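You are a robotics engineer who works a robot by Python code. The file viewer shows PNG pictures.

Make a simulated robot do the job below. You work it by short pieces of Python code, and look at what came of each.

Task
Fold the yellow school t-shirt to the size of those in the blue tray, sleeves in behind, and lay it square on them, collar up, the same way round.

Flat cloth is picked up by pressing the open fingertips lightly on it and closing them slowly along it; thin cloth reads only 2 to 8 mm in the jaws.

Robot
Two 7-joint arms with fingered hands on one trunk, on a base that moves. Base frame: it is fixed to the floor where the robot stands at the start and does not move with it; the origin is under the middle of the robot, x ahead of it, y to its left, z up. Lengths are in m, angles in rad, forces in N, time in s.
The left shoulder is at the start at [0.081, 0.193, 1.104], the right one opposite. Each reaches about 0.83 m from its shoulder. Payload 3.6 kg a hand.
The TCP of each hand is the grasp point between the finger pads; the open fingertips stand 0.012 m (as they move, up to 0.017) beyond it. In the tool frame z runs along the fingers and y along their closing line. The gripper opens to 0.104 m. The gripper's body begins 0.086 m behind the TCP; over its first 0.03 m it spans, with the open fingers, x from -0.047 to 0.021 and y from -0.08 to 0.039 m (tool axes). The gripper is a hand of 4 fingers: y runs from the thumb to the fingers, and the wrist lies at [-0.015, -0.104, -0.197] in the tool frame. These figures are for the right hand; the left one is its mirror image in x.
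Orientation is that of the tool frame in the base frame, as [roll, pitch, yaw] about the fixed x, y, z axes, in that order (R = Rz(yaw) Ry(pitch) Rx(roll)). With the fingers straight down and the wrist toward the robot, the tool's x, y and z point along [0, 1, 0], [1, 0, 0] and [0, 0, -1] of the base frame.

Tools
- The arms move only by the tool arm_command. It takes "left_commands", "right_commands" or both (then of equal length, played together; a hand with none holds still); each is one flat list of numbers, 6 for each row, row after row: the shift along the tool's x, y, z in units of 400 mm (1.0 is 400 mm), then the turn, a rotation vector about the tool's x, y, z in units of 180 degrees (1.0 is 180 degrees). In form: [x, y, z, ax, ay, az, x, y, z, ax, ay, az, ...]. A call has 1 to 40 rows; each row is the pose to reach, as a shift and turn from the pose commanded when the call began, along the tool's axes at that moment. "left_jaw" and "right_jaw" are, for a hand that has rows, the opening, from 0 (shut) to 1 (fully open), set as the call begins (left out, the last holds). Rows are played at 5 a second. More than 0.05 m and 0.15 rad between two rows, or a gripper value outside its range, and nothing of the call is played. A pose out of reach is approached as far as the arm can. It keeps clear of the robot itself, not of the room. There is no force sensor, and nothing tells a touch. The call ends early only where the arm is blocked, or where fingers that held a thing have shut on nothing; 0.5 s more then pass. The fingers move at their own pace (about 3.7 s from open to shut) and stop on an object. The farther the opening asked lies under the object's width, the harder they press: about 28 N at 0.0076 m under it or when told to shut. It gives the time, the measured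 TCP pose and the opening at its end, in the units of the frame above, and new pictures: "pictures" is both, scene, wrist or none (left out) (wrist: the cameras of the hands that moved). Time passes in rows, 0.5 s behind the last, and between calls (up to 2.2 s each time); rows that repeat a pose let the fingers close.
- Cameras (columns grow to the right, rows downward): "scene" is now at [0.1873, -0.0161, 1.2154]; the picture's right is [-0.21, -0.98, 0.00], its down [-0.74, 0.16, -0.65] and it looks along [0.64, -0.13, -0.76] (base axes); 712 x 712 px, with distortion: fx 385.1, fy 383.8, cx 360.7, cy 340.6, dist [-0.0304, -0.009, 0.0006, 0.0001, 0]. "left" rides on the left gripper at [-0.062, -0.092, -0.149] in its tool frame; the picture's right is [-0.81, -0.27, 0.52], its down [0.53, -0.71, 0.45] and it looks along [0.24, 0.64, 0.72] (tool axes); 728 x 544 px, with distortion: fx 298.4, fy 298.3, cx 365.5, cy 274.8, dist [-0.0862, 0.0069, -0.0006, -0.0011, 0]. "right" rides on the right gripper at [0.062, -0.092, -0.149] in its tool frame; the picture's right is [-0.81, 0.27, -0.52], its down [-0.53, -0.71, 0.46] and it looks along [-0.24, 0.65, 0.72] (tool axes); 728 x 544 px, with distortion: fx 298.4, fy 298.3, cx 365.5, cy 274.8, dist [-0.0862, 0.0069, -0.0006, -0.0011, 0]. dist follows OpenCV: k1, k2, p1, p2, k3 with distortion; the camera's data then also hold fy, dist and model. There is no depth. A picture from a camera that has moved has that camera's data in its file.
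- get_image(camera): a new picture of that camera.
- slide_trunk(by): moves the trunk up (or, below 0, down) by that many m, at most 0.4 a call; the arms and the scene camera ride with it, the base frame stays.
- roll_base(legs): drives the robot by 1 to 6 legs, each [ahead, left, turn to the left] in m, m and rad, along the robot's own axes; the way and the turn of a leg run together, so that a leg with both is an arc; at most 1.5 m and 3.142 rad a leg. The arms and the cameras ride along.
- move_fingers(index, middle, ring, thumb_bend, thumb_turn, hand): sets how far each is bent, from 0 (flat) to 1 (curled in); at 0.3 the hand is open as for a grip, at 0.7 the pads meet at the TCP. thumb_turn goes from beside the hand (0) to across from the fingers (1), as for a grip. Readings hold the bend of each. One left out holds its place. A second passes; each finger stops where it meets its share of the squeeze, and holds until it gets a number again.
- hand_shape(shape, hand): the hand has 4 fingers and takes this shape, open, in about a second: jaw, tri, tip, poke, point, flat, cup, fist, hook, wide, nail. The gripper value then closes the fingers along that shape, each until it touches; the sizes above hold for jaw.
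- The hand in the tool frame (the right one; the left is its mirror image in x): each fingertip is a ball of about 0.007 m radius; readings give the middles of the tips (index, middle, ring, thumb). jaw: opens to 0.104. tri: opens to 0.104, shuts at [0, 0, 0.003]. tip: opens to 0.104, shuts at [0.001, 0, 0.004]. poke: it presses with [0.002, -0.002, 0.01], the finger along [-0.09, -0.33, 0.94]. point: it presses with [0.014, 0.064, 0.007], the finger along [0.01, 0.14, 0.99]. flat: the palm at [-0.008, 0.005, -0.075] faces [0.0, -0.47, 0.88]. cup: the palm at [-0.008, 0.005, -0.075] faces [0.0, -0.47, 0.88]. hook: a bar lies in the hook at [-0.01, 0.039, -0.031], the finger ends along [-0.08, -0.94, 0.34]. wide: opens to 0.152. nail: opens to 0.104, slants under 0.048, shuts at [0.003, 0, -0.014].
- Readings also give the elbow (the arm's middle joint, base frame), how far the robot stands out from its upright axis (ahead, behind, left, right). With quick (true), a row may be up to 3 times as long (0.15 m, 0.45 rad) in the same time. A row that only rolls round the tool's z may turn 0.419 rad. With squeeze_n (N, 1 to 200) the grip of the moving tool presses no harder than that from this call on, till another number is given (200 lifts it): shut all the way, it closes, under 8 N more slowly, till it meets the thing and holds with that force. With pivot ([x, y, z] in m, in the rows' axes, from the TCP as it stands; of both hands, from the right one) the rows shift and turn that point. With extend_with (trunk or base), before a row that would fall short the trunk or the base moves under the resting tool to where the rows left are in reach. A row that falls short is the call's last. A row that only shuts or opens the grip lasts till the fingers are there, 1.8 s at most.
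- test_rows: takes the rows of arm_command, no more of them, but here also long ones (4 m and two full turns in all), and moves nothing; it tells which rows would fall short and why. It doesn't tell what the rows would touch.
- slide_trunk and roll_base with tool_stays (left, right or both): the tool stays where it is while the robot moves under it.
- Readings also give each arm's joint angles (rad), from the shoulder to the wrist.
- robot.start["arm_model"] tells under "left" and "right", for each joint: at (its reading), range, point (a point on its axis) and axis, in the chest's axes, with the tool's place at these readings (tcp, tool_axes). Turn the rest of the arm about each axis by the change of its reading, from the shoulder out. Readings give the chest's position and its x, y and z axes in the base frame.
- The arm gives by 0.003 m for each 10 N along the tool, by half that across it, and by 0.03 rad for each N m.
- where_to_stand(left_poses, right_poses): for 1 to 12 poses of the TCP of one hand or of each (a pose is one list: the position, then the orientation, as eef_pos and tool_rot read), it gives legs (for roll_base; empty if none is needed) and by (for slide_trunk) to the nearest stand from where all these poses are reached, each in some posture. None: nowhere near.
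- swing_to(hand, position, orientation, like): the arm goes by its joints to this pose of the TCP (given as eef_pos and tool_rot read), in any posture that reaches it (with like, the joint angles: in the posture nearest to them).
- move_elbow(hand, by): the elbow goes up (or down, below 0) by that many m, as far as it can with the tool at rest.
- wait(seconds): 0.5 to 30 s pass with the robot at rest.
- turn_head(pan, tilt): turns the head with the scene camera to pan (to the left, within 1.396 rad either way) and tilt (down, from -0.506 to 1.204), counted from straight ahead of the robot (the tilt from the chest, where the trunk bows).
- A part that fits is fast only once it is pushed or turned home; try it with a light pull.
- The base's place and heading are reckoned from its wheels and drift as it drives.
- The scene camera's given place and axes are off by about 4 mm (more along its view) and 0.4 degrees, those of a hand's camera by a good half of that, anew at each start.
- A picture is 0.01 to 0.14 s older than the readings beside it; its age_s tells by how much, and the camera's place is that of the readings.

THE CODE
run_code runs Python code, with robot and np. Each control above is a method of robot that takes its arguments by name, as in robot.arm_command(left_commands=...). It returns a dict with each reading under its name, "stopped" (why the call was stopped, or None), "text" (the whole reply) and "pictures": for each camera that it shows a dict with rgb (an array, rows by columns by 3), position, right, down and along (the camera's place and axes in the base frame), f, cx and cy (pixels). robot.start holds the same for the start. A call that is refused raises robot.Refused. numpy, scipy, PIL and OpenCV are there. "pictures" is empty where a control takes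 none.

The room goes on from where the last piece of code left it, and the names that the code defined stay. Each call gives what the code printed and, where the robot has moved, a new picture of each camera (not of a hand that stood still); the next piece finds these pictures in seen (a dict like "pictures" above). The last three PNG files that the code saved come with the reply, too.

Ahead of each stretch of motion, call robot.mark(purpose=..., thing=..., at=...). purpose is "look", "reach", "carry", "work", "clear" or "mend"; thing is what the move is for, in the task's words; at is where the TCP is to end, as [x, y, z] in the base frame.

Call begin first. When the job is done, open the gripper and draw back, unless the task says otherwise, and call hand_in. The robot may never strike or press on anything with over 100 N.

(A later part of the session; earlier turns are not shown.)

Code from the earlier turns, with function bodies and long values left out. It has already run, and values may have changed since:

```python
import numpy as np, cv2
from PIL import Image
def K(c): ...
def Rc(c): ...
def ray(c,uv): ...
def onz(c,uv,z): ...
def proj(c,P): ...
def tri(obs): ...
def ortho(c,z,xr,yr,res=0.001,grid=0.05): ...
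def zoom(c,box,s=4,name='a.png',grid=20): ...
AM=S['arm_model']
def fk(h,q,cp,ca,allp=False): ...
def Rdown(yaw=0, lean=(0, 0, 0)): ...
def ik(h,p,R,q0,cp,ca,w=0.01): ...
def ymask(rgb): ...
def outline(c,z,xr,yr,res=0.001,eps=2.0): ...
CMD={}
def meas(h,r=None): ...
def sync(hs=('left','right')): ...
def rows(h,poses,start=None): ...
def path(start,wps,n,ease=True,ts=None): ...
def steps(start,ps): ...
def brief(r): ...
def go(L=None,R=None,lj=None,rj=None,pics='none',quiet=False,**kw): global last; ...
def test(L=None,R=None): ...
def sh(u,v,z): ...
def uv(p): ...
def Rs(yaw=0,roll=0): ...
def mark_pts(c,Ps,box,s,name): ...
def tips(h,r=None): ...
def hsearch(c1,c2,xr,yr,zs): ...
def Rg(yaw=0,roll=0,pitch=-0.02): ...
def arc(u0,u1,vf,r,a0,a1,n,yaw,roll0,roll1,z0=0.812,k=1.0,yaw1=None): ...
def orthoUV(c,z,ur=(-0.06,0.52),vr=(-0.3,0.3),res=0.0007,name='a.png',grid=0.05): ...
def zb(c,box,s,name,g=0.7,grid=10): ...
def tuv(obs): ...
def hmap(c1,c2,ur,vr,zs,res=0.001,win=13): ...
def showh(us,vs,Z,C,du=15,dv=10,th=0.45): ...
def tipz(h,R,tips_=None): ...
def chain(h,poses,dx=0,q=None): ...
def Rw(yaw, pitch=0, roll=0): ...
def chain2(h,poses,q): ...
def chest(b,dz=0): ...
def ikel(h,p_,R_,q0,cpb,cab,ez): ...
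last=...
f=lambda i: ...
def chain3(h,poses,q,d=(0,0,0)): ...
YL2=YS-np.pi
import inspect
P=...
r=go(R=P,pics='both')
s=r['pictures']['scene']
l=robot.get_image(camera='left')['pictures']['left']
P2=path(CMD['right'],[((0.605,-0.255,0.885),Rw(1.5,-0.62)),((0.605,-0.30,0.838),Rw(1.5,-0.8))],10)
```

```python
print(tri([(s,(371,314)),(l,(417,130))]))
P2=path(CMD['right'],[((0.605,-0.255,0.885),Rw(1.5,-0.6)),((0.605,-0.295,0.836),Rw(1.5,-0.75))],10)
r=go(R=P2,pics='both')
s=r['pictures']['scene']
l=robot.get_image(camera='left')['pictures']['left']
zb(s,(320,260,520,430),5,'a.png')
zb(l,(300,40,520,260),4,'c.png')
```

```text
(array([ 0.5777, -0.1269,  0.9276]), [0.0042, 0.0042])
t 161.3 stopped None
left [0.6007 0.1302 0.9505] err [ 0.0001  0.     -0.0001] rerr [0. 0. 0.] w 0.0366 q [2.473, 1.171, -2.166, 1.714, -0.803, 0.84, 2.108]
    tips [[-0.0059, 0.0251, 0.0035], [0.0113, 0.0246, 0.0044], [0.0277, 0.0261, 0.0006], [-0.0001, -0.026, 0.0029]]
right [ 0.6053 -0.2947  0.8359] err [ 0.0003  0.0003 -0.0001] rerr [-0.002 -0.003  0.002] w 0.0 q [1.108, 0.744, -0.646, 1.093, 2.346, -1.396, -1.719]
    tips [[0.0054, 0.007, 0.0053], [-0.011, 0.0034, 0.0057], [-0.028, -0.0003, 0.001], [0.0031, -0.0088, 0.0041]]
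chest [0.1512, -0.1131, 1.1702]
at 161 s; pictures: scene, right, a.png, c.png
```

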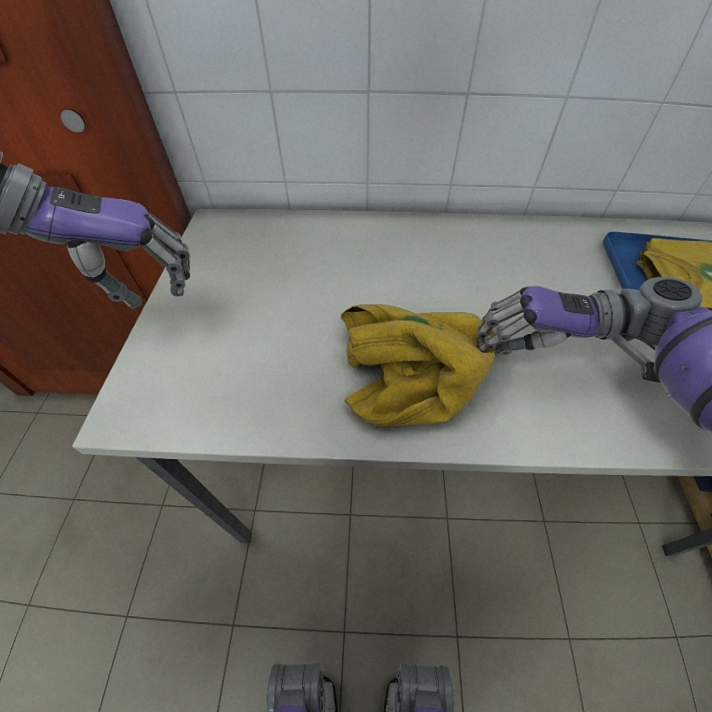

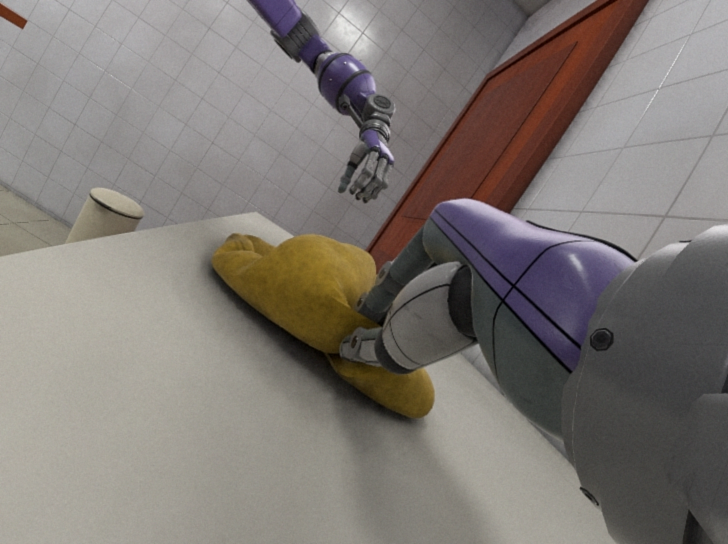

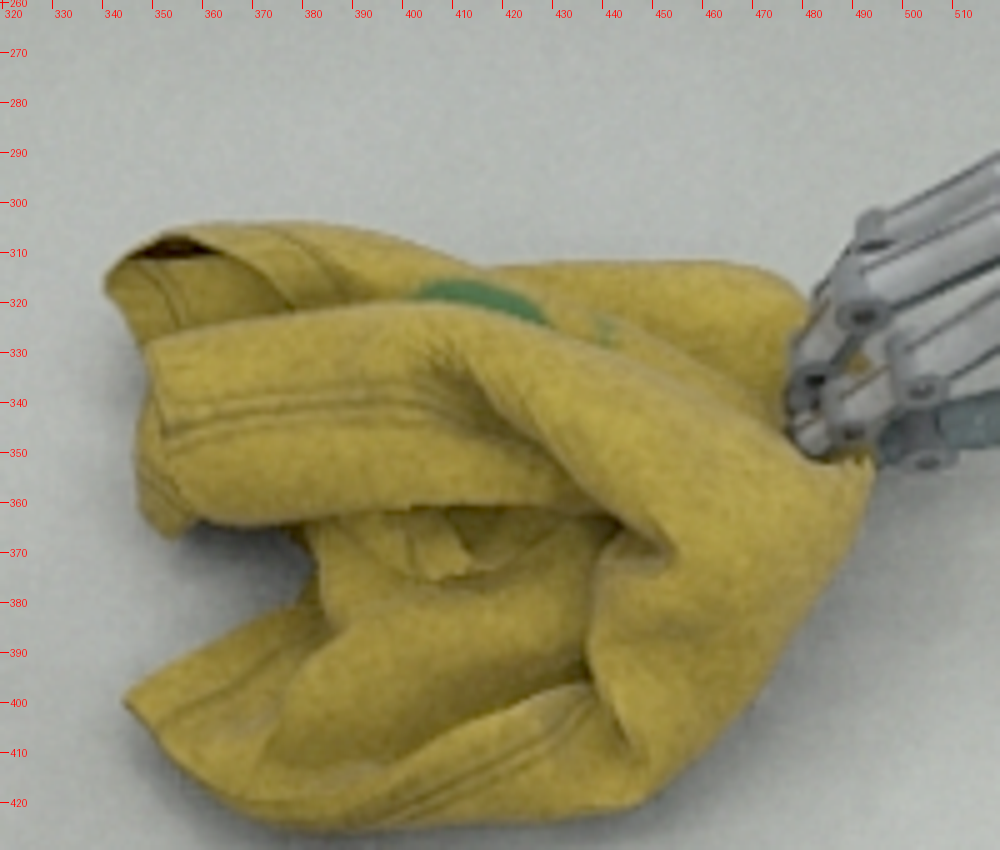

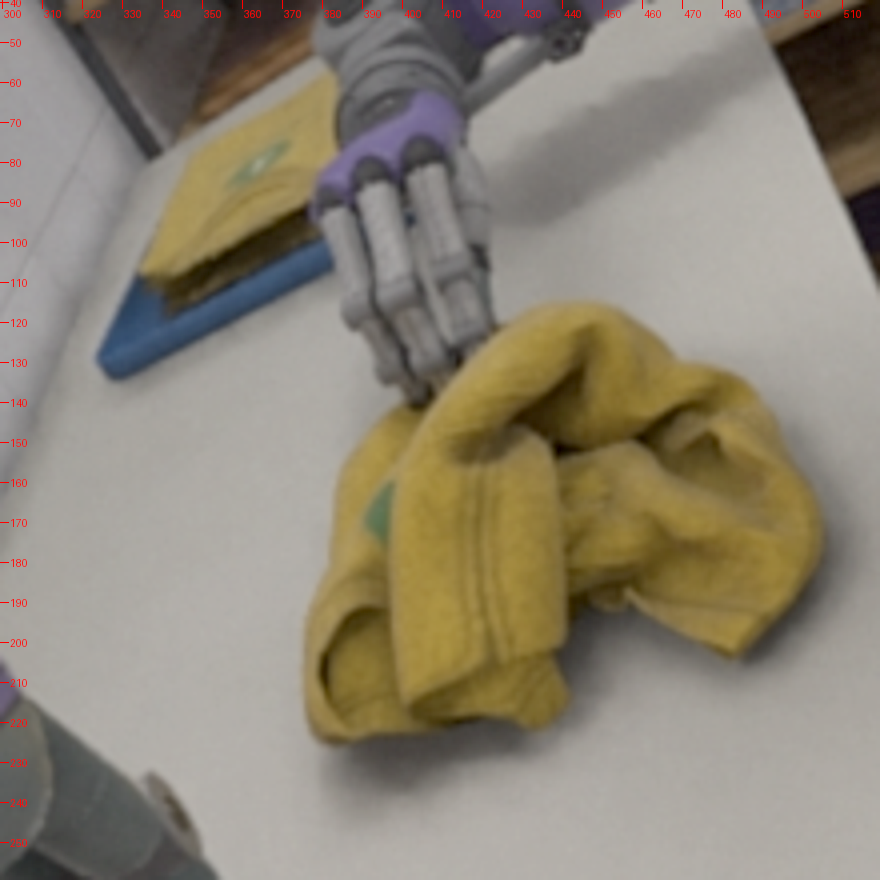

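```python
rr=r['pictures']['right']
for nm,a,b in [('dimple',(452,370),(445,131)),('hem inner',(437,396),(470,145)),('hemcorner',(344,400),(484,203)),('shoulder seam',(352,347),(424,204)),('neck far',(340,315),(379,218)),('crook',(441,363),(437,151))]:
    print(nm,tri([(s,a),(l,b)]))
zb(rr,(190,200,450,430),4,'a.png')
ortho(s,0.83,(0.45,0.75),(-0.38,0.0),0.0004).save('b.png')
```

```text
dimple (array([ 0.5595, -0.2377,  0.8458]), [0.0022, 0.0022])
hem inner (array([ 0.5336, -0.2181,  0.8188]), [0.0006, 0.0006])
hemcorner (array([ 0.5335, -0.093 ,  0.8118]), [0.0018, 0.0018])
shoulder seam (array([ 0.6048, -0.1034,  0.8369]), [0.0014, 0.0014])
neck far (array([ 0.6584, -0.0859,  0.8531]), [0.0062, 0.0062])
crook (array([ 0.5829, -0.229 ,  0.8262]), [0.0007, 0.0007])
at 161 s; pictures: a.png, b.png
```

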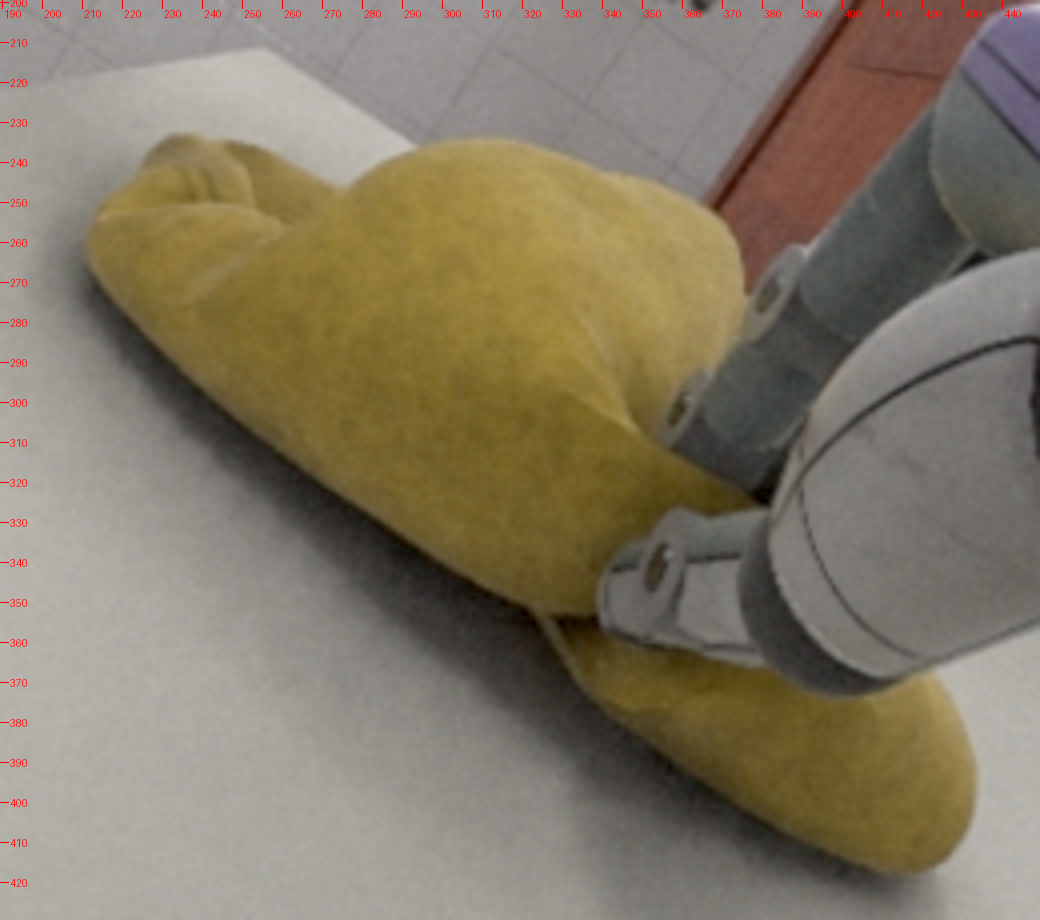

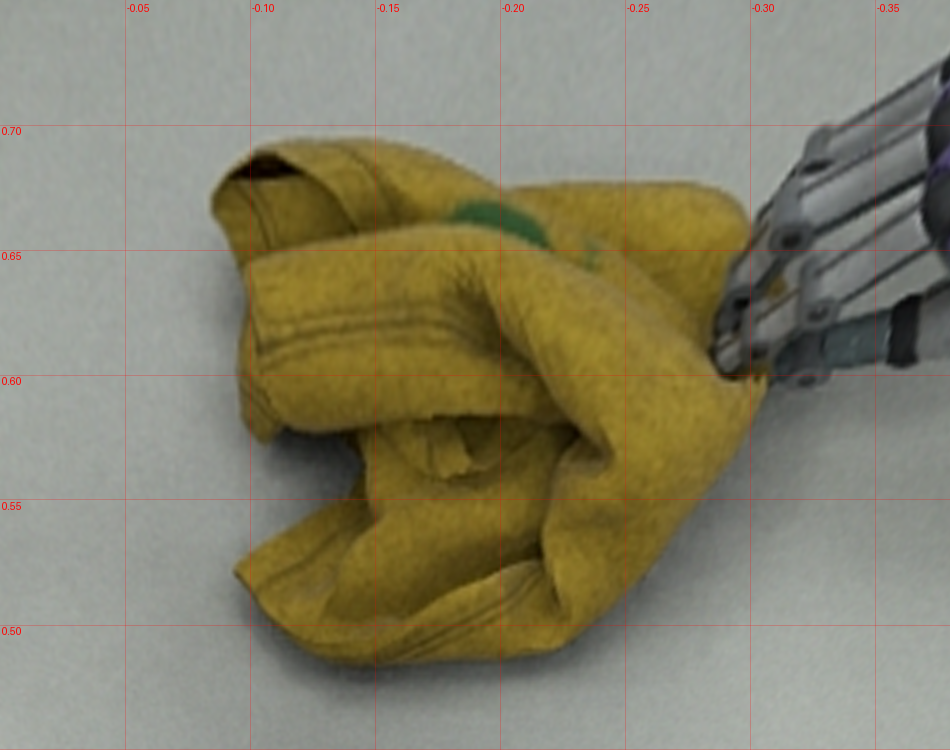

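```python
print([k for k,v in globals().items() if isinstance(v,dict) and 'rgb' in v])
s0=robot.start['pictures']['scene']
ortho(s0,0.802,(0.40,1.0),(-0.45,0.25),0.0007).save('a.png')
im=ortho(s,0.83,(0.47,0.71),(-0.33,-0.07),0.00025,grid=0.02); a=np.array(im)/255.; Image.fromarray((np.clip((a*1.35)**0.9,0,1)*255).astype(np.uint8)).save('b.png')
```

```text
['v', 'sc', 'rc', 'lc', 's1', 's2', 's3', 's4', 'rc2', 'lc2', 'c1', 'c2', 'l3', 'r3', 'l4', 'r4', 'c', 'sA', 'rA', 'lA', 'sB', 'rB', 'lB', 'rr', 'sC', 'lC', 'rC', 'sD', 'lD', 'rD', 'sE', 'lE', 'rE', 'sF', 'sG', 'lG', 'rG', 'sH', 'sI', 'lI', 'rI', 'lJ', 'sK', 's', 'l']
at 161 s; pictures: a.png, b.png
```

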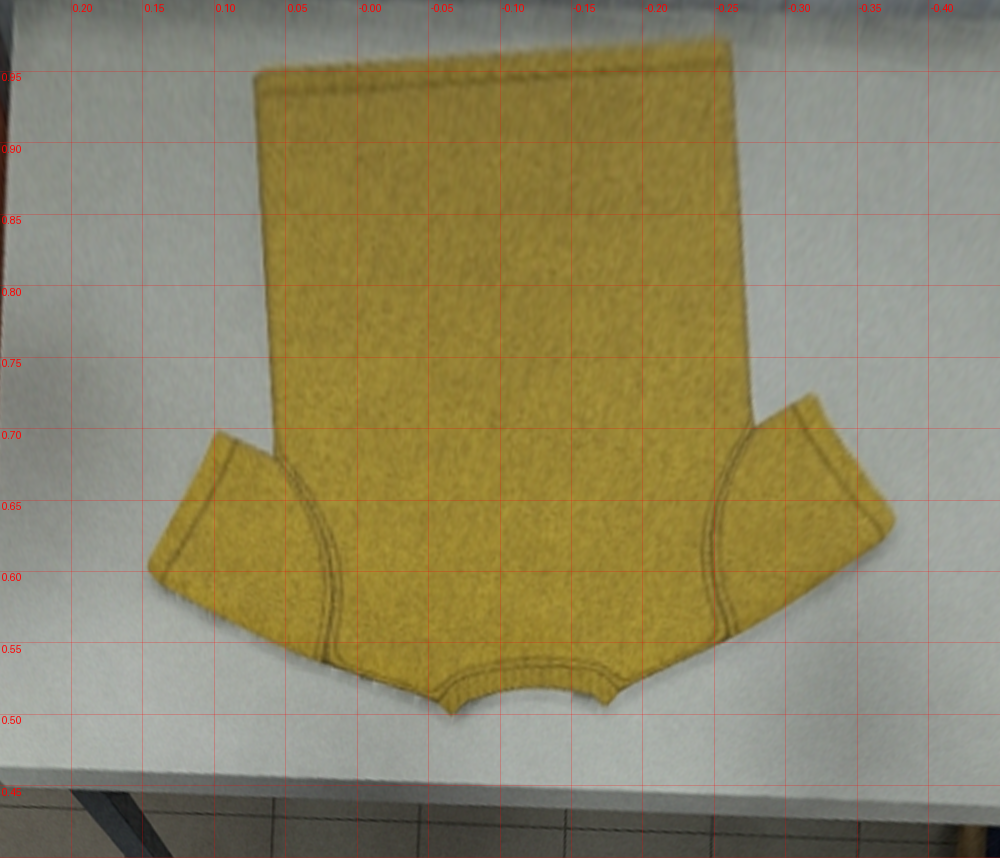

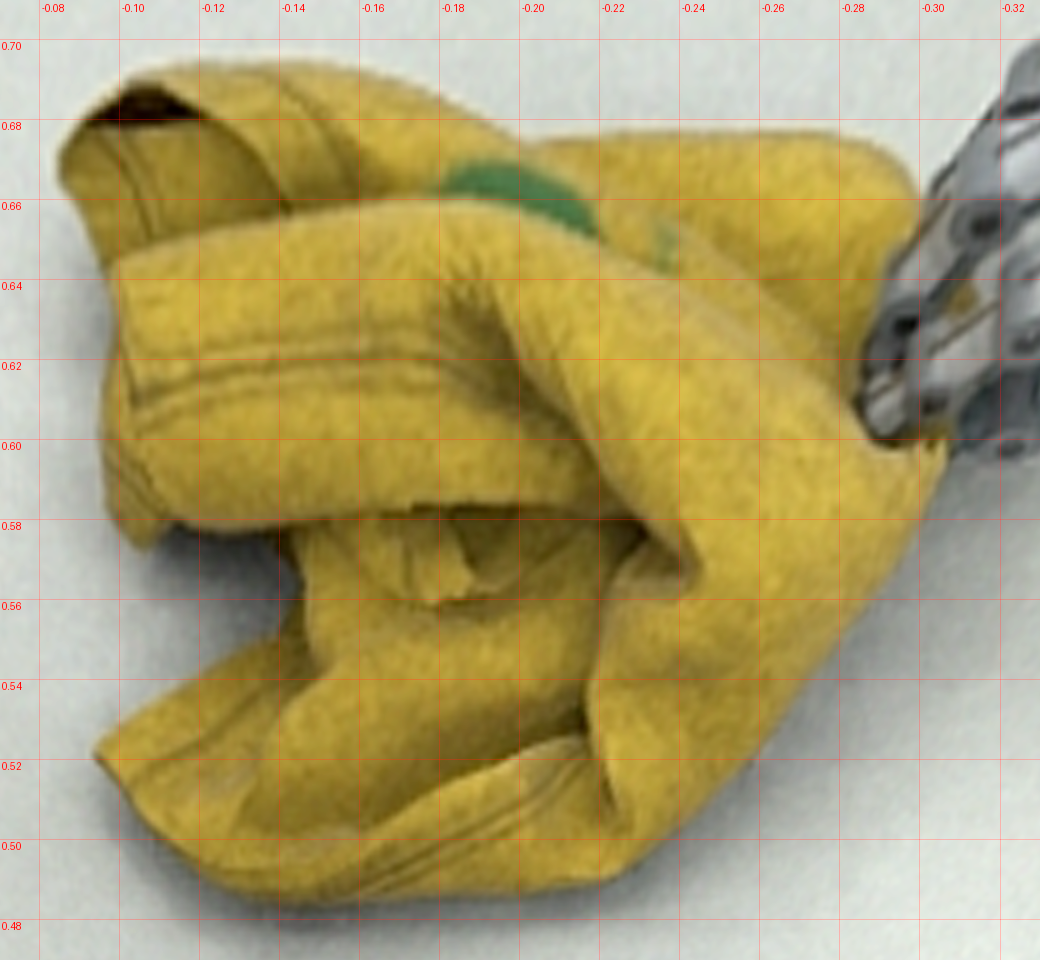

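```python
print('top',tri([(rr,(310,235)),(l,(447,115))]))
print('far corner',tri([(rr,(432,392)),(s,(476,316))]), onz(s,(470,312),0.82))
for px in [(73,447),(195,210),(134,328),(700,469)]: print(px,onz(s,px,0.799))
# visual hull heights from the silhouettes of the left and right hand cameras
def mask(c):
    h=cv2.cvtColor(c['rgb'],cv2.COLOR_RGB2HSV); return (h[...,0]>15)&(h[...,0]<35)&(h[...,1]>120)
ms=[(c,mask(c)) for c in (s,l,rr)]
xs=np.arange(0.68,0.48,-0.01); ys=np.arange(-0.18,-0.33,-0.01); zs=np.arange(0.802,0.90,0.002)
print('     '+' '.join('%4d'%round(y*1000) for y in ys))
for x in xs:
    row=[]
    for y in ys:
        Pz=np.c_[np.full(len(zs),x),np.full(len(zs),y),zs]; ok=np.ones(len(zs),bool)
        for c,m in ms:
            q=np.round(proj(c,Pz)).astype(int); q[:,0]=q[:,0].clip(0,m.shape[1]-1); q[:,1]=q[:,1].clip(0,m.shape[0]-1); ok&=m[q[:,1],q[:,0]]
        row.append('%4d'%round((zs[ok].max()-0.8)*1000) if ok.any() else '   .')
    print('%4d '%round(x*1000)+' '.join(row))
print({k:v for k,v in last.items() if k not in('pictures','text')})
```

```text
top (array([ 0.5508, -0.2487,  0.864 ]), [0.0004, 0.0004])
far corner (array([ 0.674 , -0.2967,  0.8234]), [0.0, 0.0]) [ 0.6857 -0.2902  0.82  ]
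(73, 447) [0.4686 0.262  0.799 ]
(195, 210) [1.011  0.2431 0.799 ]
(134, 328) [0.6732 0.2532 0.799 ]
(700, 469) [ 0.4333 -0.5469  0.799 ]
     -180 -190 -200 -210 -220 -230 -240 -250 -260 -270 -280 -290 -300 -310 -320 -330
 680    .    .    .    .    .    .    .   10   20   24   22   20    .    .    .    .
 670    .    .    .    .    .    .    2    4    2   20   28   28   20    .    .    .
 660   18   24    .    .    .    .    .    6    8   12   20   30   26    .    .    .
 650   18   22   22   28    .    .    .    2    8   12   16   22    .    .   12    .
 640   18   20   22   24   26   30    .    .    4   10   16   18    .    .    .    .
 630   62   56   24   24   28   30   32   36    2    8   12   18    .    .    .    .
 620   70   68   66   62   58   30   32   34   36   40   10   16    4    .    .    .
 610   72   72   72   74   68   66   62   42   36   38   40   12   18   20    .    .
 600   70   72   72   72   74   74   70   62   56   46   40   30   16    .    .    .
 590   68   70   70   72   72   72   68   64   60   60   42   46   44    .    .    .
 580   66   64   66   68   68   70   72   68   62   58   54   50   20    .    .    .
 570   62   64   66   66   66   68   68   68   62   58   54   48    .    .    .    .
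 560   58   60   62   62   64   64   66   64   60   56   50    .    .    .    .    .
 550   50   52   54   56   58   60   60   62   56   50    .    .    .    .    .    .
 540   36   38   40   42   46   48   50   48   42   36    .    .    .    .    .    .
 530   30   32   34   36   36   36   30   22   16    .    .    .    .    .    .    .
 520   28   30   32   34   34   28   22   16    .    .    .    .    .    .    .    .
 510   26   26   28   30   26   20    .    .    .    .    .    .    .    .    .    .
 500    .    .    .    .    .    .    .    .    .    .    .    .    .    .    .    .
 490    .    .    .    .    .    .    .    .    .    .    .    .    .    .    .    .
 480    .    .    .    .    .    .    .    .    .    .    .    .    .    .    .    .
{'stopped': None, 'time': 161.3, 'left_eef_pos': [0.6007, 0.1302, 0.9505], 'left_tool_rot': [3.044, 0.005, 0.366], 'left_grip_width': 0.0366, 'left_shape': 'jaw', 'left_bend': [0.57, 0.56, 0.56, 0.56, 1.0], 'left_fingertips': [[-0.0059, 0.0251, 0.0035], [0.0113, 0.0246, 0.0044], [0.0277, 0.0261, 0.0006], [-0.0001, -0.026, 0.0029]], 'left_joint angles': [2.473, 1.171, -2.166, 1.714, -0.803, 0.84, 2.108], 'left_elbow': [0.31, 0.357, 1.202], 'right_eef_pos': [0.6053, -0.2947, 0.8359], 'right_tool_rot': [2.393, 0.003, 3.073], 'right_grip_width': 0.0, 'right_shape': 'jaw', 'right_bend': [0.66, 0.7, 0.72, 0.7, 1.0], 'right_fingertips': [[0.0054, 0.007, 0.0053], [-0.011, 0.0034, 0.0057], [-0.028, -0.0003, 0.001], [0.0031, -0.0088, 0.0041]], 'right_joint angles': [1.108, 0.744, -0.646, 1.093, 2.346, -1.396, -1.719], 'right_elbow': [0.324, -0.505, 0.975], "right joints allow a turn about the tool's z of": [1.222, -1.571], 'trunk travel left (down, up)': [-0.394, 0.142], 'robot x, y, heading': [0.0954, -0.114, -0.005], 'stands out':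 [0.56, 0.26, 0.54, 0.47], 'chest position': [0.1512, -0.1131, 1.1702], 'chest axes': [[0.8769, -0.0044, -0.4806], [0.005, 1.0, 0.0], [0.4806, -0.0024, 0.8769]], 'head pan, tilt': [0.0, 0.901]}
at 161 s; pictures: none, as the robot has not moved
```

```python
cpb=np.array(last['chest position']); cab=np.array(last['chest axes'])
for h in('left','right'):
    q=np.array(last[h+'_joint angles']); print(fk(h,q,cpb,cab)[0],meas(h)[0], np.array(AM[h]['range']).round(2).tolist())
qL=np.array(last['left_joint angles']); qR=np.array(last['right_joint angles'])
YN=np.radians(-138)
qL1=chain3('left',[((0.58,-0.05,0.96),Rw(-1.8,0.0)),((0.565,-0.26,0.92),Rw(YN,0.15)),((0.565,-0.26,0.83),Rw(YN,0.15)),((0.55,-0.26,0.92),Rw(-2.0,0.1)),((0.545,-0.2,1.05),Rw(YL2,0.0))],qL)
qR1=chain3('right',[((0.655,-0.297,0.817),Rw(1.5,-0.28)),((0.655,-0.2,1.05),Rw(1.5,0))],qR)
d=np.array([0,0.34,0])
print('at the left edge')
chain3('left',[((0.545,0.30,1.05),Rw(YL2,0)),((0.545,0.30,0.84),Rw(YL2,0.2)),((0.545,0.24,0.83),Rw(YL2,0.6)),((0.545,0.05,0.83),Rw(YL2,0.7))],qL1,d)
chain3('right',[((0.655,0.30,1.05),Rw(1.5,0)),((0.655,0.30,0.84),Rw(1.5,-0.2)),((0.655,0.24,0.83),Rw(1.5,-0.6)),((0.655,0.05,0.83),Rw(1.5,-0.7))],qR1,d)
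```

```text
[0.6002 0.1303 0.9504] [0.6007 0.1302 0.9505] [[-1.15, 2.97], [-0.4, 2.57], [-2.57, 2.57], [0.03, 2.51], [-2.86, 2.86], [-2.01, 2.01], [-3.0, 3.0]]
[ 0.6052 -0.2949  0.8354] [ 0.6053 -0.2947  0.8359] [[-1.15, 2.97], [-0.4, 2.57], [-2.57, 2.57], [0.03, 2.51], [-2.86, 2.86], [-2.01, 2.01], [-3.0, 3.0]]
left [ 0.58 -0.05  0.96] err 0.000 0.00 [ 2.38  0.67 -2.02  1.65 -0.74  0.96  1.98] elbow [0.42 0.25 1.23] wrist [0.62 0.05 1.16]
left [ 0.565 -0.26   0.92 ] err 0.000 0.00 [ 2.21 -0.12 -1.93  1.03 -0.74  1.24  1.67] elbow [0.47 0.01 1.19] wrist [ 0.63 -0.22  1.13]
left [ 0.565 -0.26   0.83 ] err 0.000 0.00 [ 2.03 -0.16 -2.    0.93 -0.8   1.15  1.58] elbow [0.47 0.   1.14] wrist [ 0.63 -0.22  1.04]
left [ 0.55 -0.26  0.92] err 0.000 0.00 [ 2.3   0.01 -2.02  1.33 -0.72  0.87  2.09] elbow [0.48 0.06 1.22] wrist [ 0.6  -0.19  1.13]
left [ 0.545 -0.2    1.05 ] err 0.000 0.00 [ 2.64  0.32 -2.03  1.68 -0.63  0.75  2.44] elbow [0.43 0.15 1.31] wrist [ 0.57 -0.1   1.25]
right [ 0.655 -0.297  0.817] err 0.000 0.00 [ 1.38  0.69 -0.86  1.08  1.94 -1.3  -1.45] elbow [ 0.37 -0.49  1.01] wrist [ 0.66 -0.45  0.98]
right [ 0.655 -0.2    1.05 ] err 0.000 0.00 [ 1.9   0.56 -0.97  1.37  1.75 -1.54 -0.71] elbow [ 0.44 -0.45  1.13] wrist [ 0.66 -0.31  1.25]
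at the left edge
left [0.545 0.3   1.05 ] err 0.000 0.00 [ 2.69  0.77 -2.1   1.85 -0.67  0.93  2.23] elbow [0.38 0.62 1.29] wrist [0.57 0.4  1.25]
left [0.545 0.3   0.84 ] err 0.000 0.00 [ 2.4   0.52 -2.38  1.83 -0.99  0.54  2.31] elbow [0.44 0.56 1.23] wrist [0.56 0.36 1.05]
left [0.545 0.24  0.83 ] err 0.000 0.00 [ 2.44  0.01 -2.44  1.64 -1.07  0.71  2.73] elbow [0.47 0.4  1.25] wrist [0.56 0.21 1.05]
left [0.545 0.05  0.83 ] err 0.006 0.03 [ 1.79 -0.37 -1.58  0.87 -1.85  1.5   2.76] elbow [0.44 0.28 1.08] wrist [0.55 0.01 1.05]
right [0.655 0.3   1.05 ] err 0.000 0.00 [ 1.97  0.19 -1.07  1.21  1.63 -1.42 -0.53] elbow [ 0.48 -0.    1.14] wrist [0.66 0.19 1.25]
right [0.655 0.3   0.84 ] err 0.000 0.00 [ 1.52  0.27 -1.09  1.2   1.58 -1.03 -0.89] elbow [ 0.44 -0.03  1.01] wrist [0.66 0.16 1.01]
right [0.655 0.24  0.83 ] err 0.000 0.00 [ 1.25  0.37 -0.75  1.13  1.92 -1.1  -1.4 ] elbow [ 0.39 -0.06  0.96] wrist [0.66 0.04 0.93]
right [0.655 0.05  0.83 ] err 0.000 0.00 [ 1.28  0.55 -0.58  0.76  2.13 -1.53 -1.74] elbow [ 0.38 -0.12  0.98] wrist [ 0.66 -0.16  0.91]
at 161 s; pictures: none, as the robot has not moved
```

```python
n=16
PR=path(CMD['right'],[((0.606,-0.303,0.838),Rw(1.5,-0.72)),((0.655,-0.303,0.840),Rw(1.5,-0.3))],n,ts=[0,0.42,1],ease=False)
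PL=path(CMD['left'],[((0.58,-0.08,0.955),Rw(-1.85,0.03)),((0.562,-0.25,0.92),Rw(YN,0.15))],n)
print(steps(CMD['left'],PL),steps(CMD['right'],PR)); test(PL,PR)
```

```text
(np.float64(0.031), 0.101) (np.float64(0.008), 0.045)
every row is in reach
left fingertips at the last pose, as now bent (base frame): [[0.542, -0.262, 0.912], [0.553, -0.274, 0.912], [0.564, -0.288, 0.915], [0.583, -0.232, 0.921]]
right fingertips at the last pose, as now bent (base frame): [[0.651, -0.295, 0.837], [0.667, -0.299, 0.836], [0.684, -0.305, 0.839], [0.653, -0.31, 0.833]]
at 162 s; pictures: scene
```

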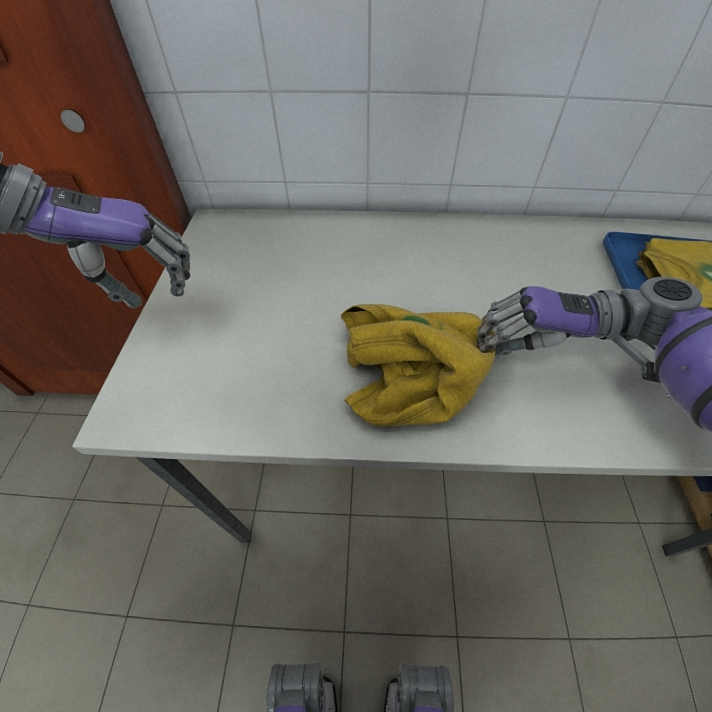

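```python
robot.mark(purpose='mend',thing='yellow t-shirt',at=[0.655,-0.30,0.817])
r=go(PL,PR,lj=0.5,rj=0.44,pics='both')
s,l,rr=[r['pictures'][k] for k in('scene','left','right')]
zb(s,(380,260,560,440),5,'a.png')
```

```text
t 165.2 stopped None
left [ 0.5635 -0.2503  0.9197] err [ 0.0015 -0.0003 -0.0003] rerr [ 0.001 -0.001  0.005] w 0.0511 q [2.189, -0.068, -1.88, 1.087, -0.815, 1.243, 1.714]
    tips [[-0.0056, 0.0328, 0.0029], [0.011, 0.0326, 0.0047], [0.0274, 0.0337, 0.0014], [-0.0007, -0.0341, 0.0035]]
right [ 0.6556 -0.3029  0.8396] err [ 0.0006  0.0001 -0.0004] rerr [ 0.001 -0.     0.006] w 0.0451 q [1.407, 0.724, -0.869, 1.105, 1.979, -1.33, -1.435]
    tips [[0.0063, 0.0303, 0.0046], [-0.0115, 0.0299, 0.0037], [-0.0268, 0.0298, 0.0011], [0.0003, -0.0314, 0.004]]
chest [0.1514, -0.1131, 1.1696]
at 165 s; pictures: scene, right, left, a.png
```

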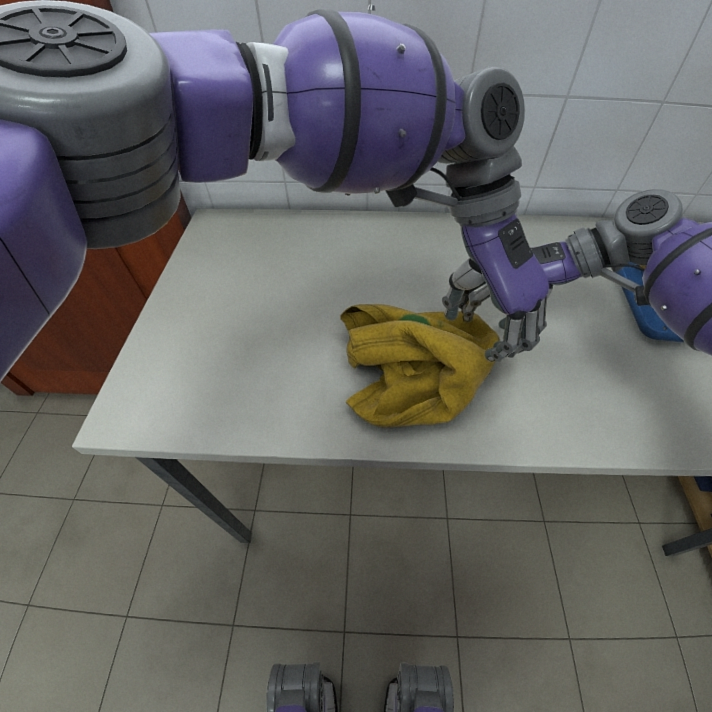

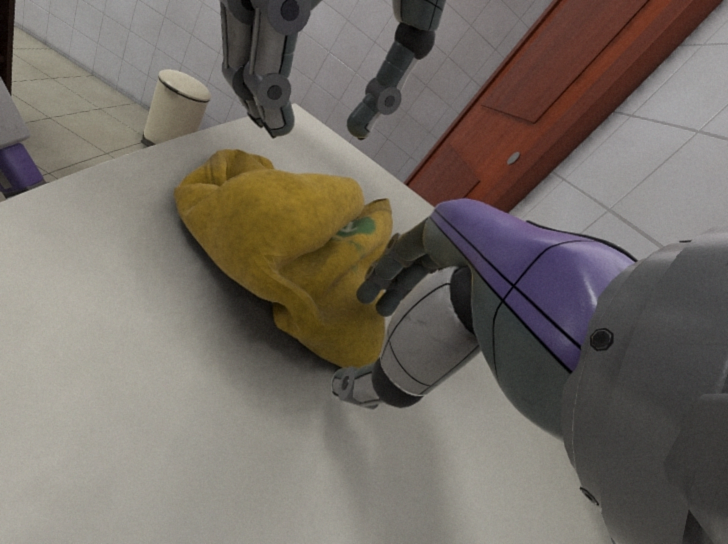

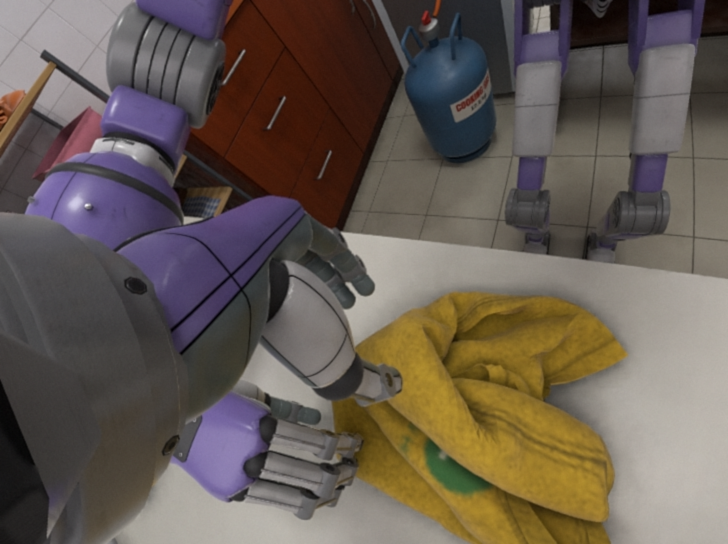

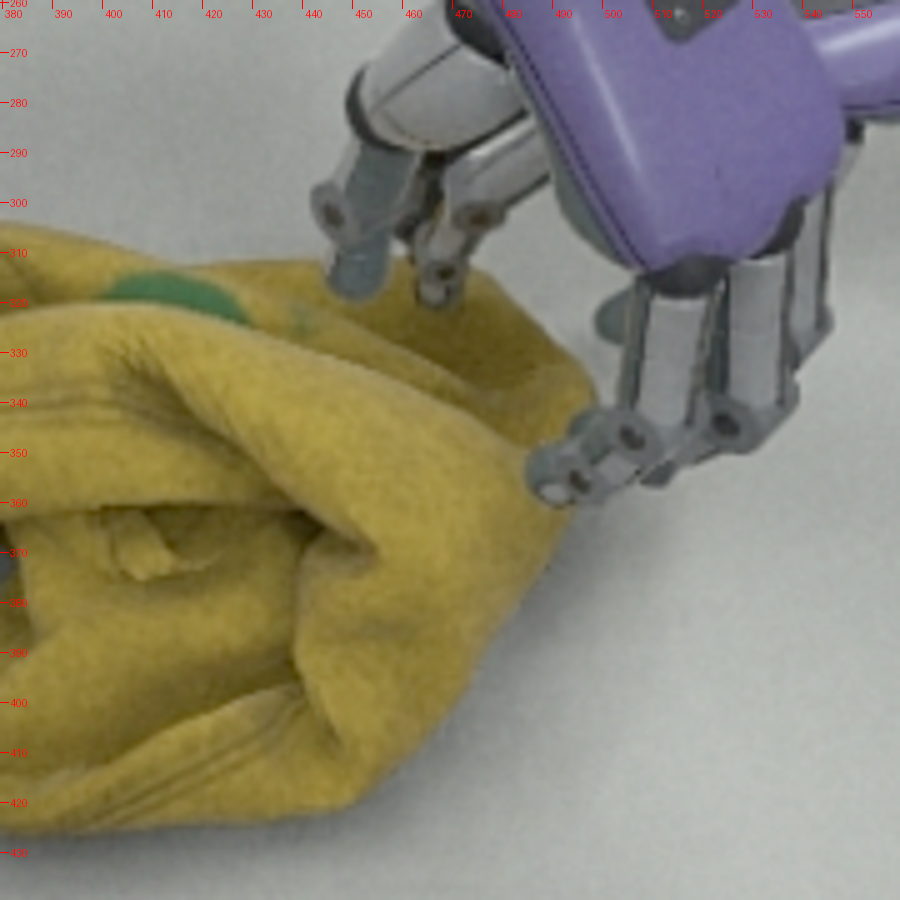

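```python
def land(h,p,R): return np.array(last[h+'_fingertips'])@R.T+np.array(p)
gl=((0.562,-0.258,0.835),Rw(YN,0.15)); gr=((0.653,-0.297,0.817),Rw(1.5,-0.28))
TL=land('left',*gl); TR=land('right',*gr); print(TL,TR)
TLs=TL.copy(); TLs[3,2]=0.855
mark_pts(rr,np.r_[TLs,TR],(165,130,420,410),4,'a.png')
mark_pts(l,np.r_[TLs,TR],(290,270,640,544),3,'b.png')
ortho(s,0.82,(0.5,0.72),(-0.36,-0.16),0.00025,grid=0.02).save('c.png')
```

```text
[[ 0.5345 -0.2752  0.8272]
 [ 0.5459 -0.2873  0.8255]
 [ 0.5557 -0.3005  0.8286]
 [ 0.587  -0.2346  0.8366]] [[ 0.6489 -0.2662  0.821 ]
 [ 0.6666 -0.2681  0.8217]
 [ 0.6818 -0.27    0.8242]
 [ 0.6506 -0.326   0.8045]]
at 165 s; pictures: a.png, b.png, c.png
```

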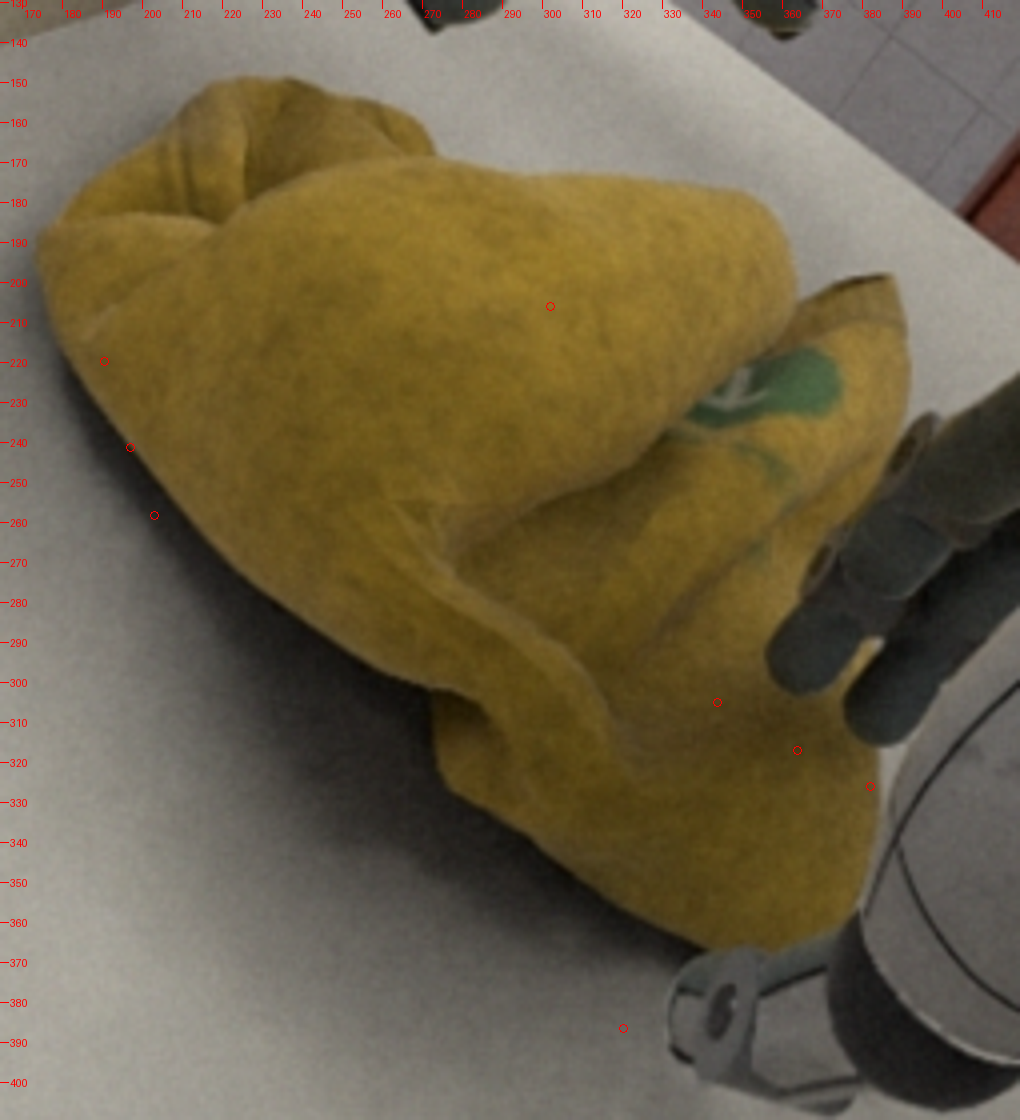

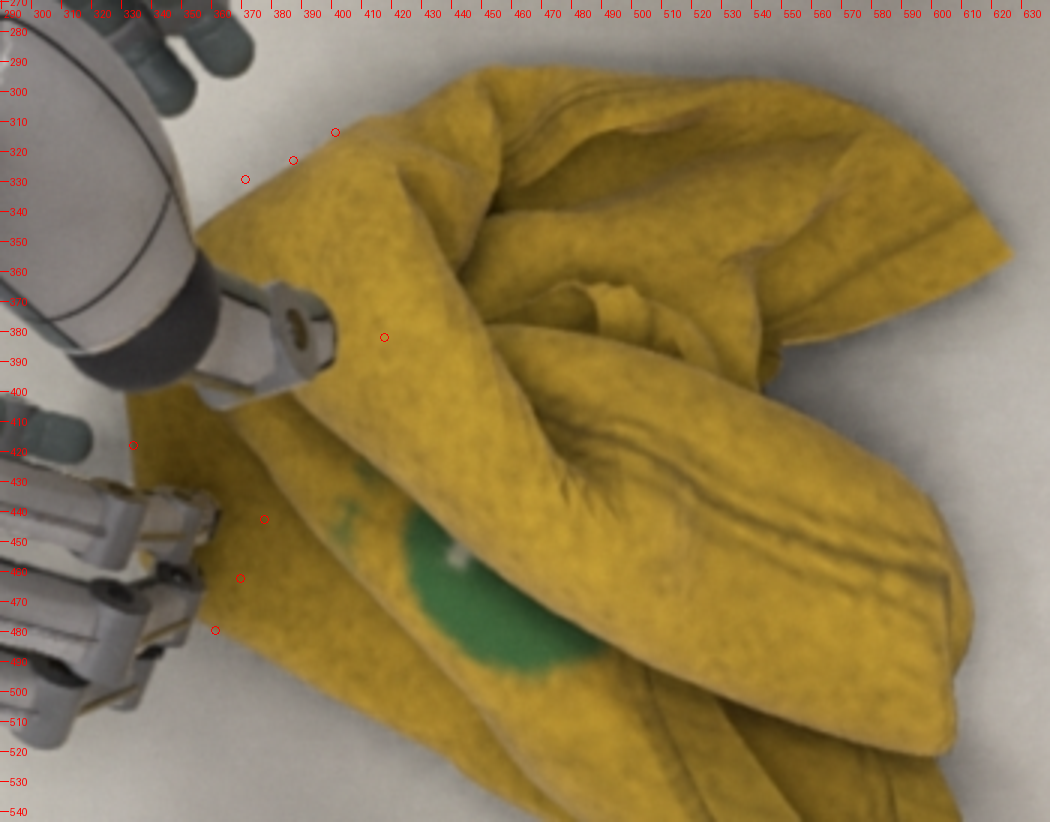

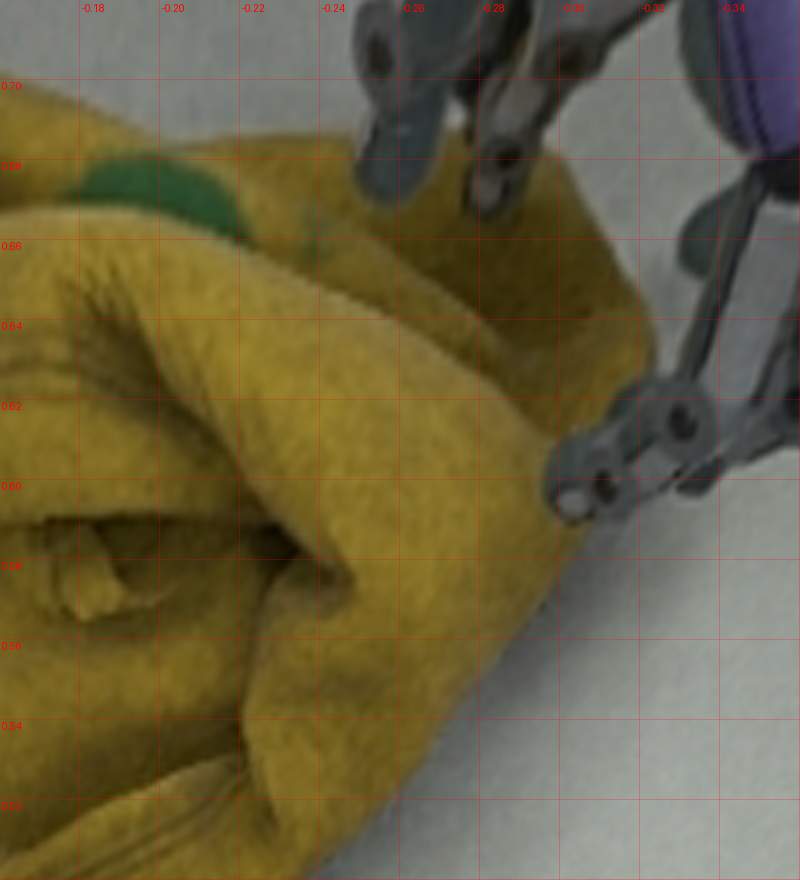

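```python
gl=(np.array((0.565,-0.261,0.842)),Rw(YN,0.25)); gr=(np.array((0.652,-0.299,0.8185)),Rw(1.5,-0.28))
n=7
PL=path(CMD['left'],[gl],n); PR=path(CMD['right'],[gr],n)
test(PL,PR)
r=go(PL,PR,lj=0.44,rj=0.44,pics='both')
s,l,rr=[r['pictures'][k] for k in('scene','left','right')]
zb(rr,(150,120,430,420),3,'a.png'); zb(s,(380,260,560,440),5,'b.png')
```

```text
every row is in reach
left fingertips at the last pose, as now bent (base frame): [[0.54, -0.278, 0.83], [0.552, -0.29, 0.83], [0.562, -0.304, 0.833], [0.592, -0.239, 0.848]]
right fingertips at the last pose, as now bent (base frame): [[0.649, -0.269, 0.823], [0.666, -0.27, 0.823], [0.682, -0.272, 0.826], [0.651, -0.328, 0.807]]
t 167.1 stopped None
left [ 0.5665 -0.2614  0.8423] err [ 0.0015 -0.0004  0.0003] rerr [-0.001 -0.003  0.008] w 0.0451 q [1.916, -0.129, -1.695, 0.991, -1.255, 1.292, 1.794]
    tips [[-0.0058, 0.0299, 0.0042], [0.0101, 0.0302, 0.0036], [0.0269, 0.031, 0.001], [0.0, -0.0304, 0.0032]]
right [ 0.6528 -0.2993  0.8202] err [ 0.0008 -0.0003  0.0017] rerr [ 0.    -0.003  0.007] w 0.0451 q [1.382, 0.709, -0.881, 1.093, 1.958, -1.3, -1.457]
    tips [[0.0063, 0.0303, 0.0046], [-0.0115, 0.0299, 0.0037], [-0.0268, 0.0298, 0.0011], [0.0003, -0.0314, 0.004]]
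chest [0.1507, -0.1131, 1.1709]
at 167 s; pictures: scene, right, left, a.png, b.png
```

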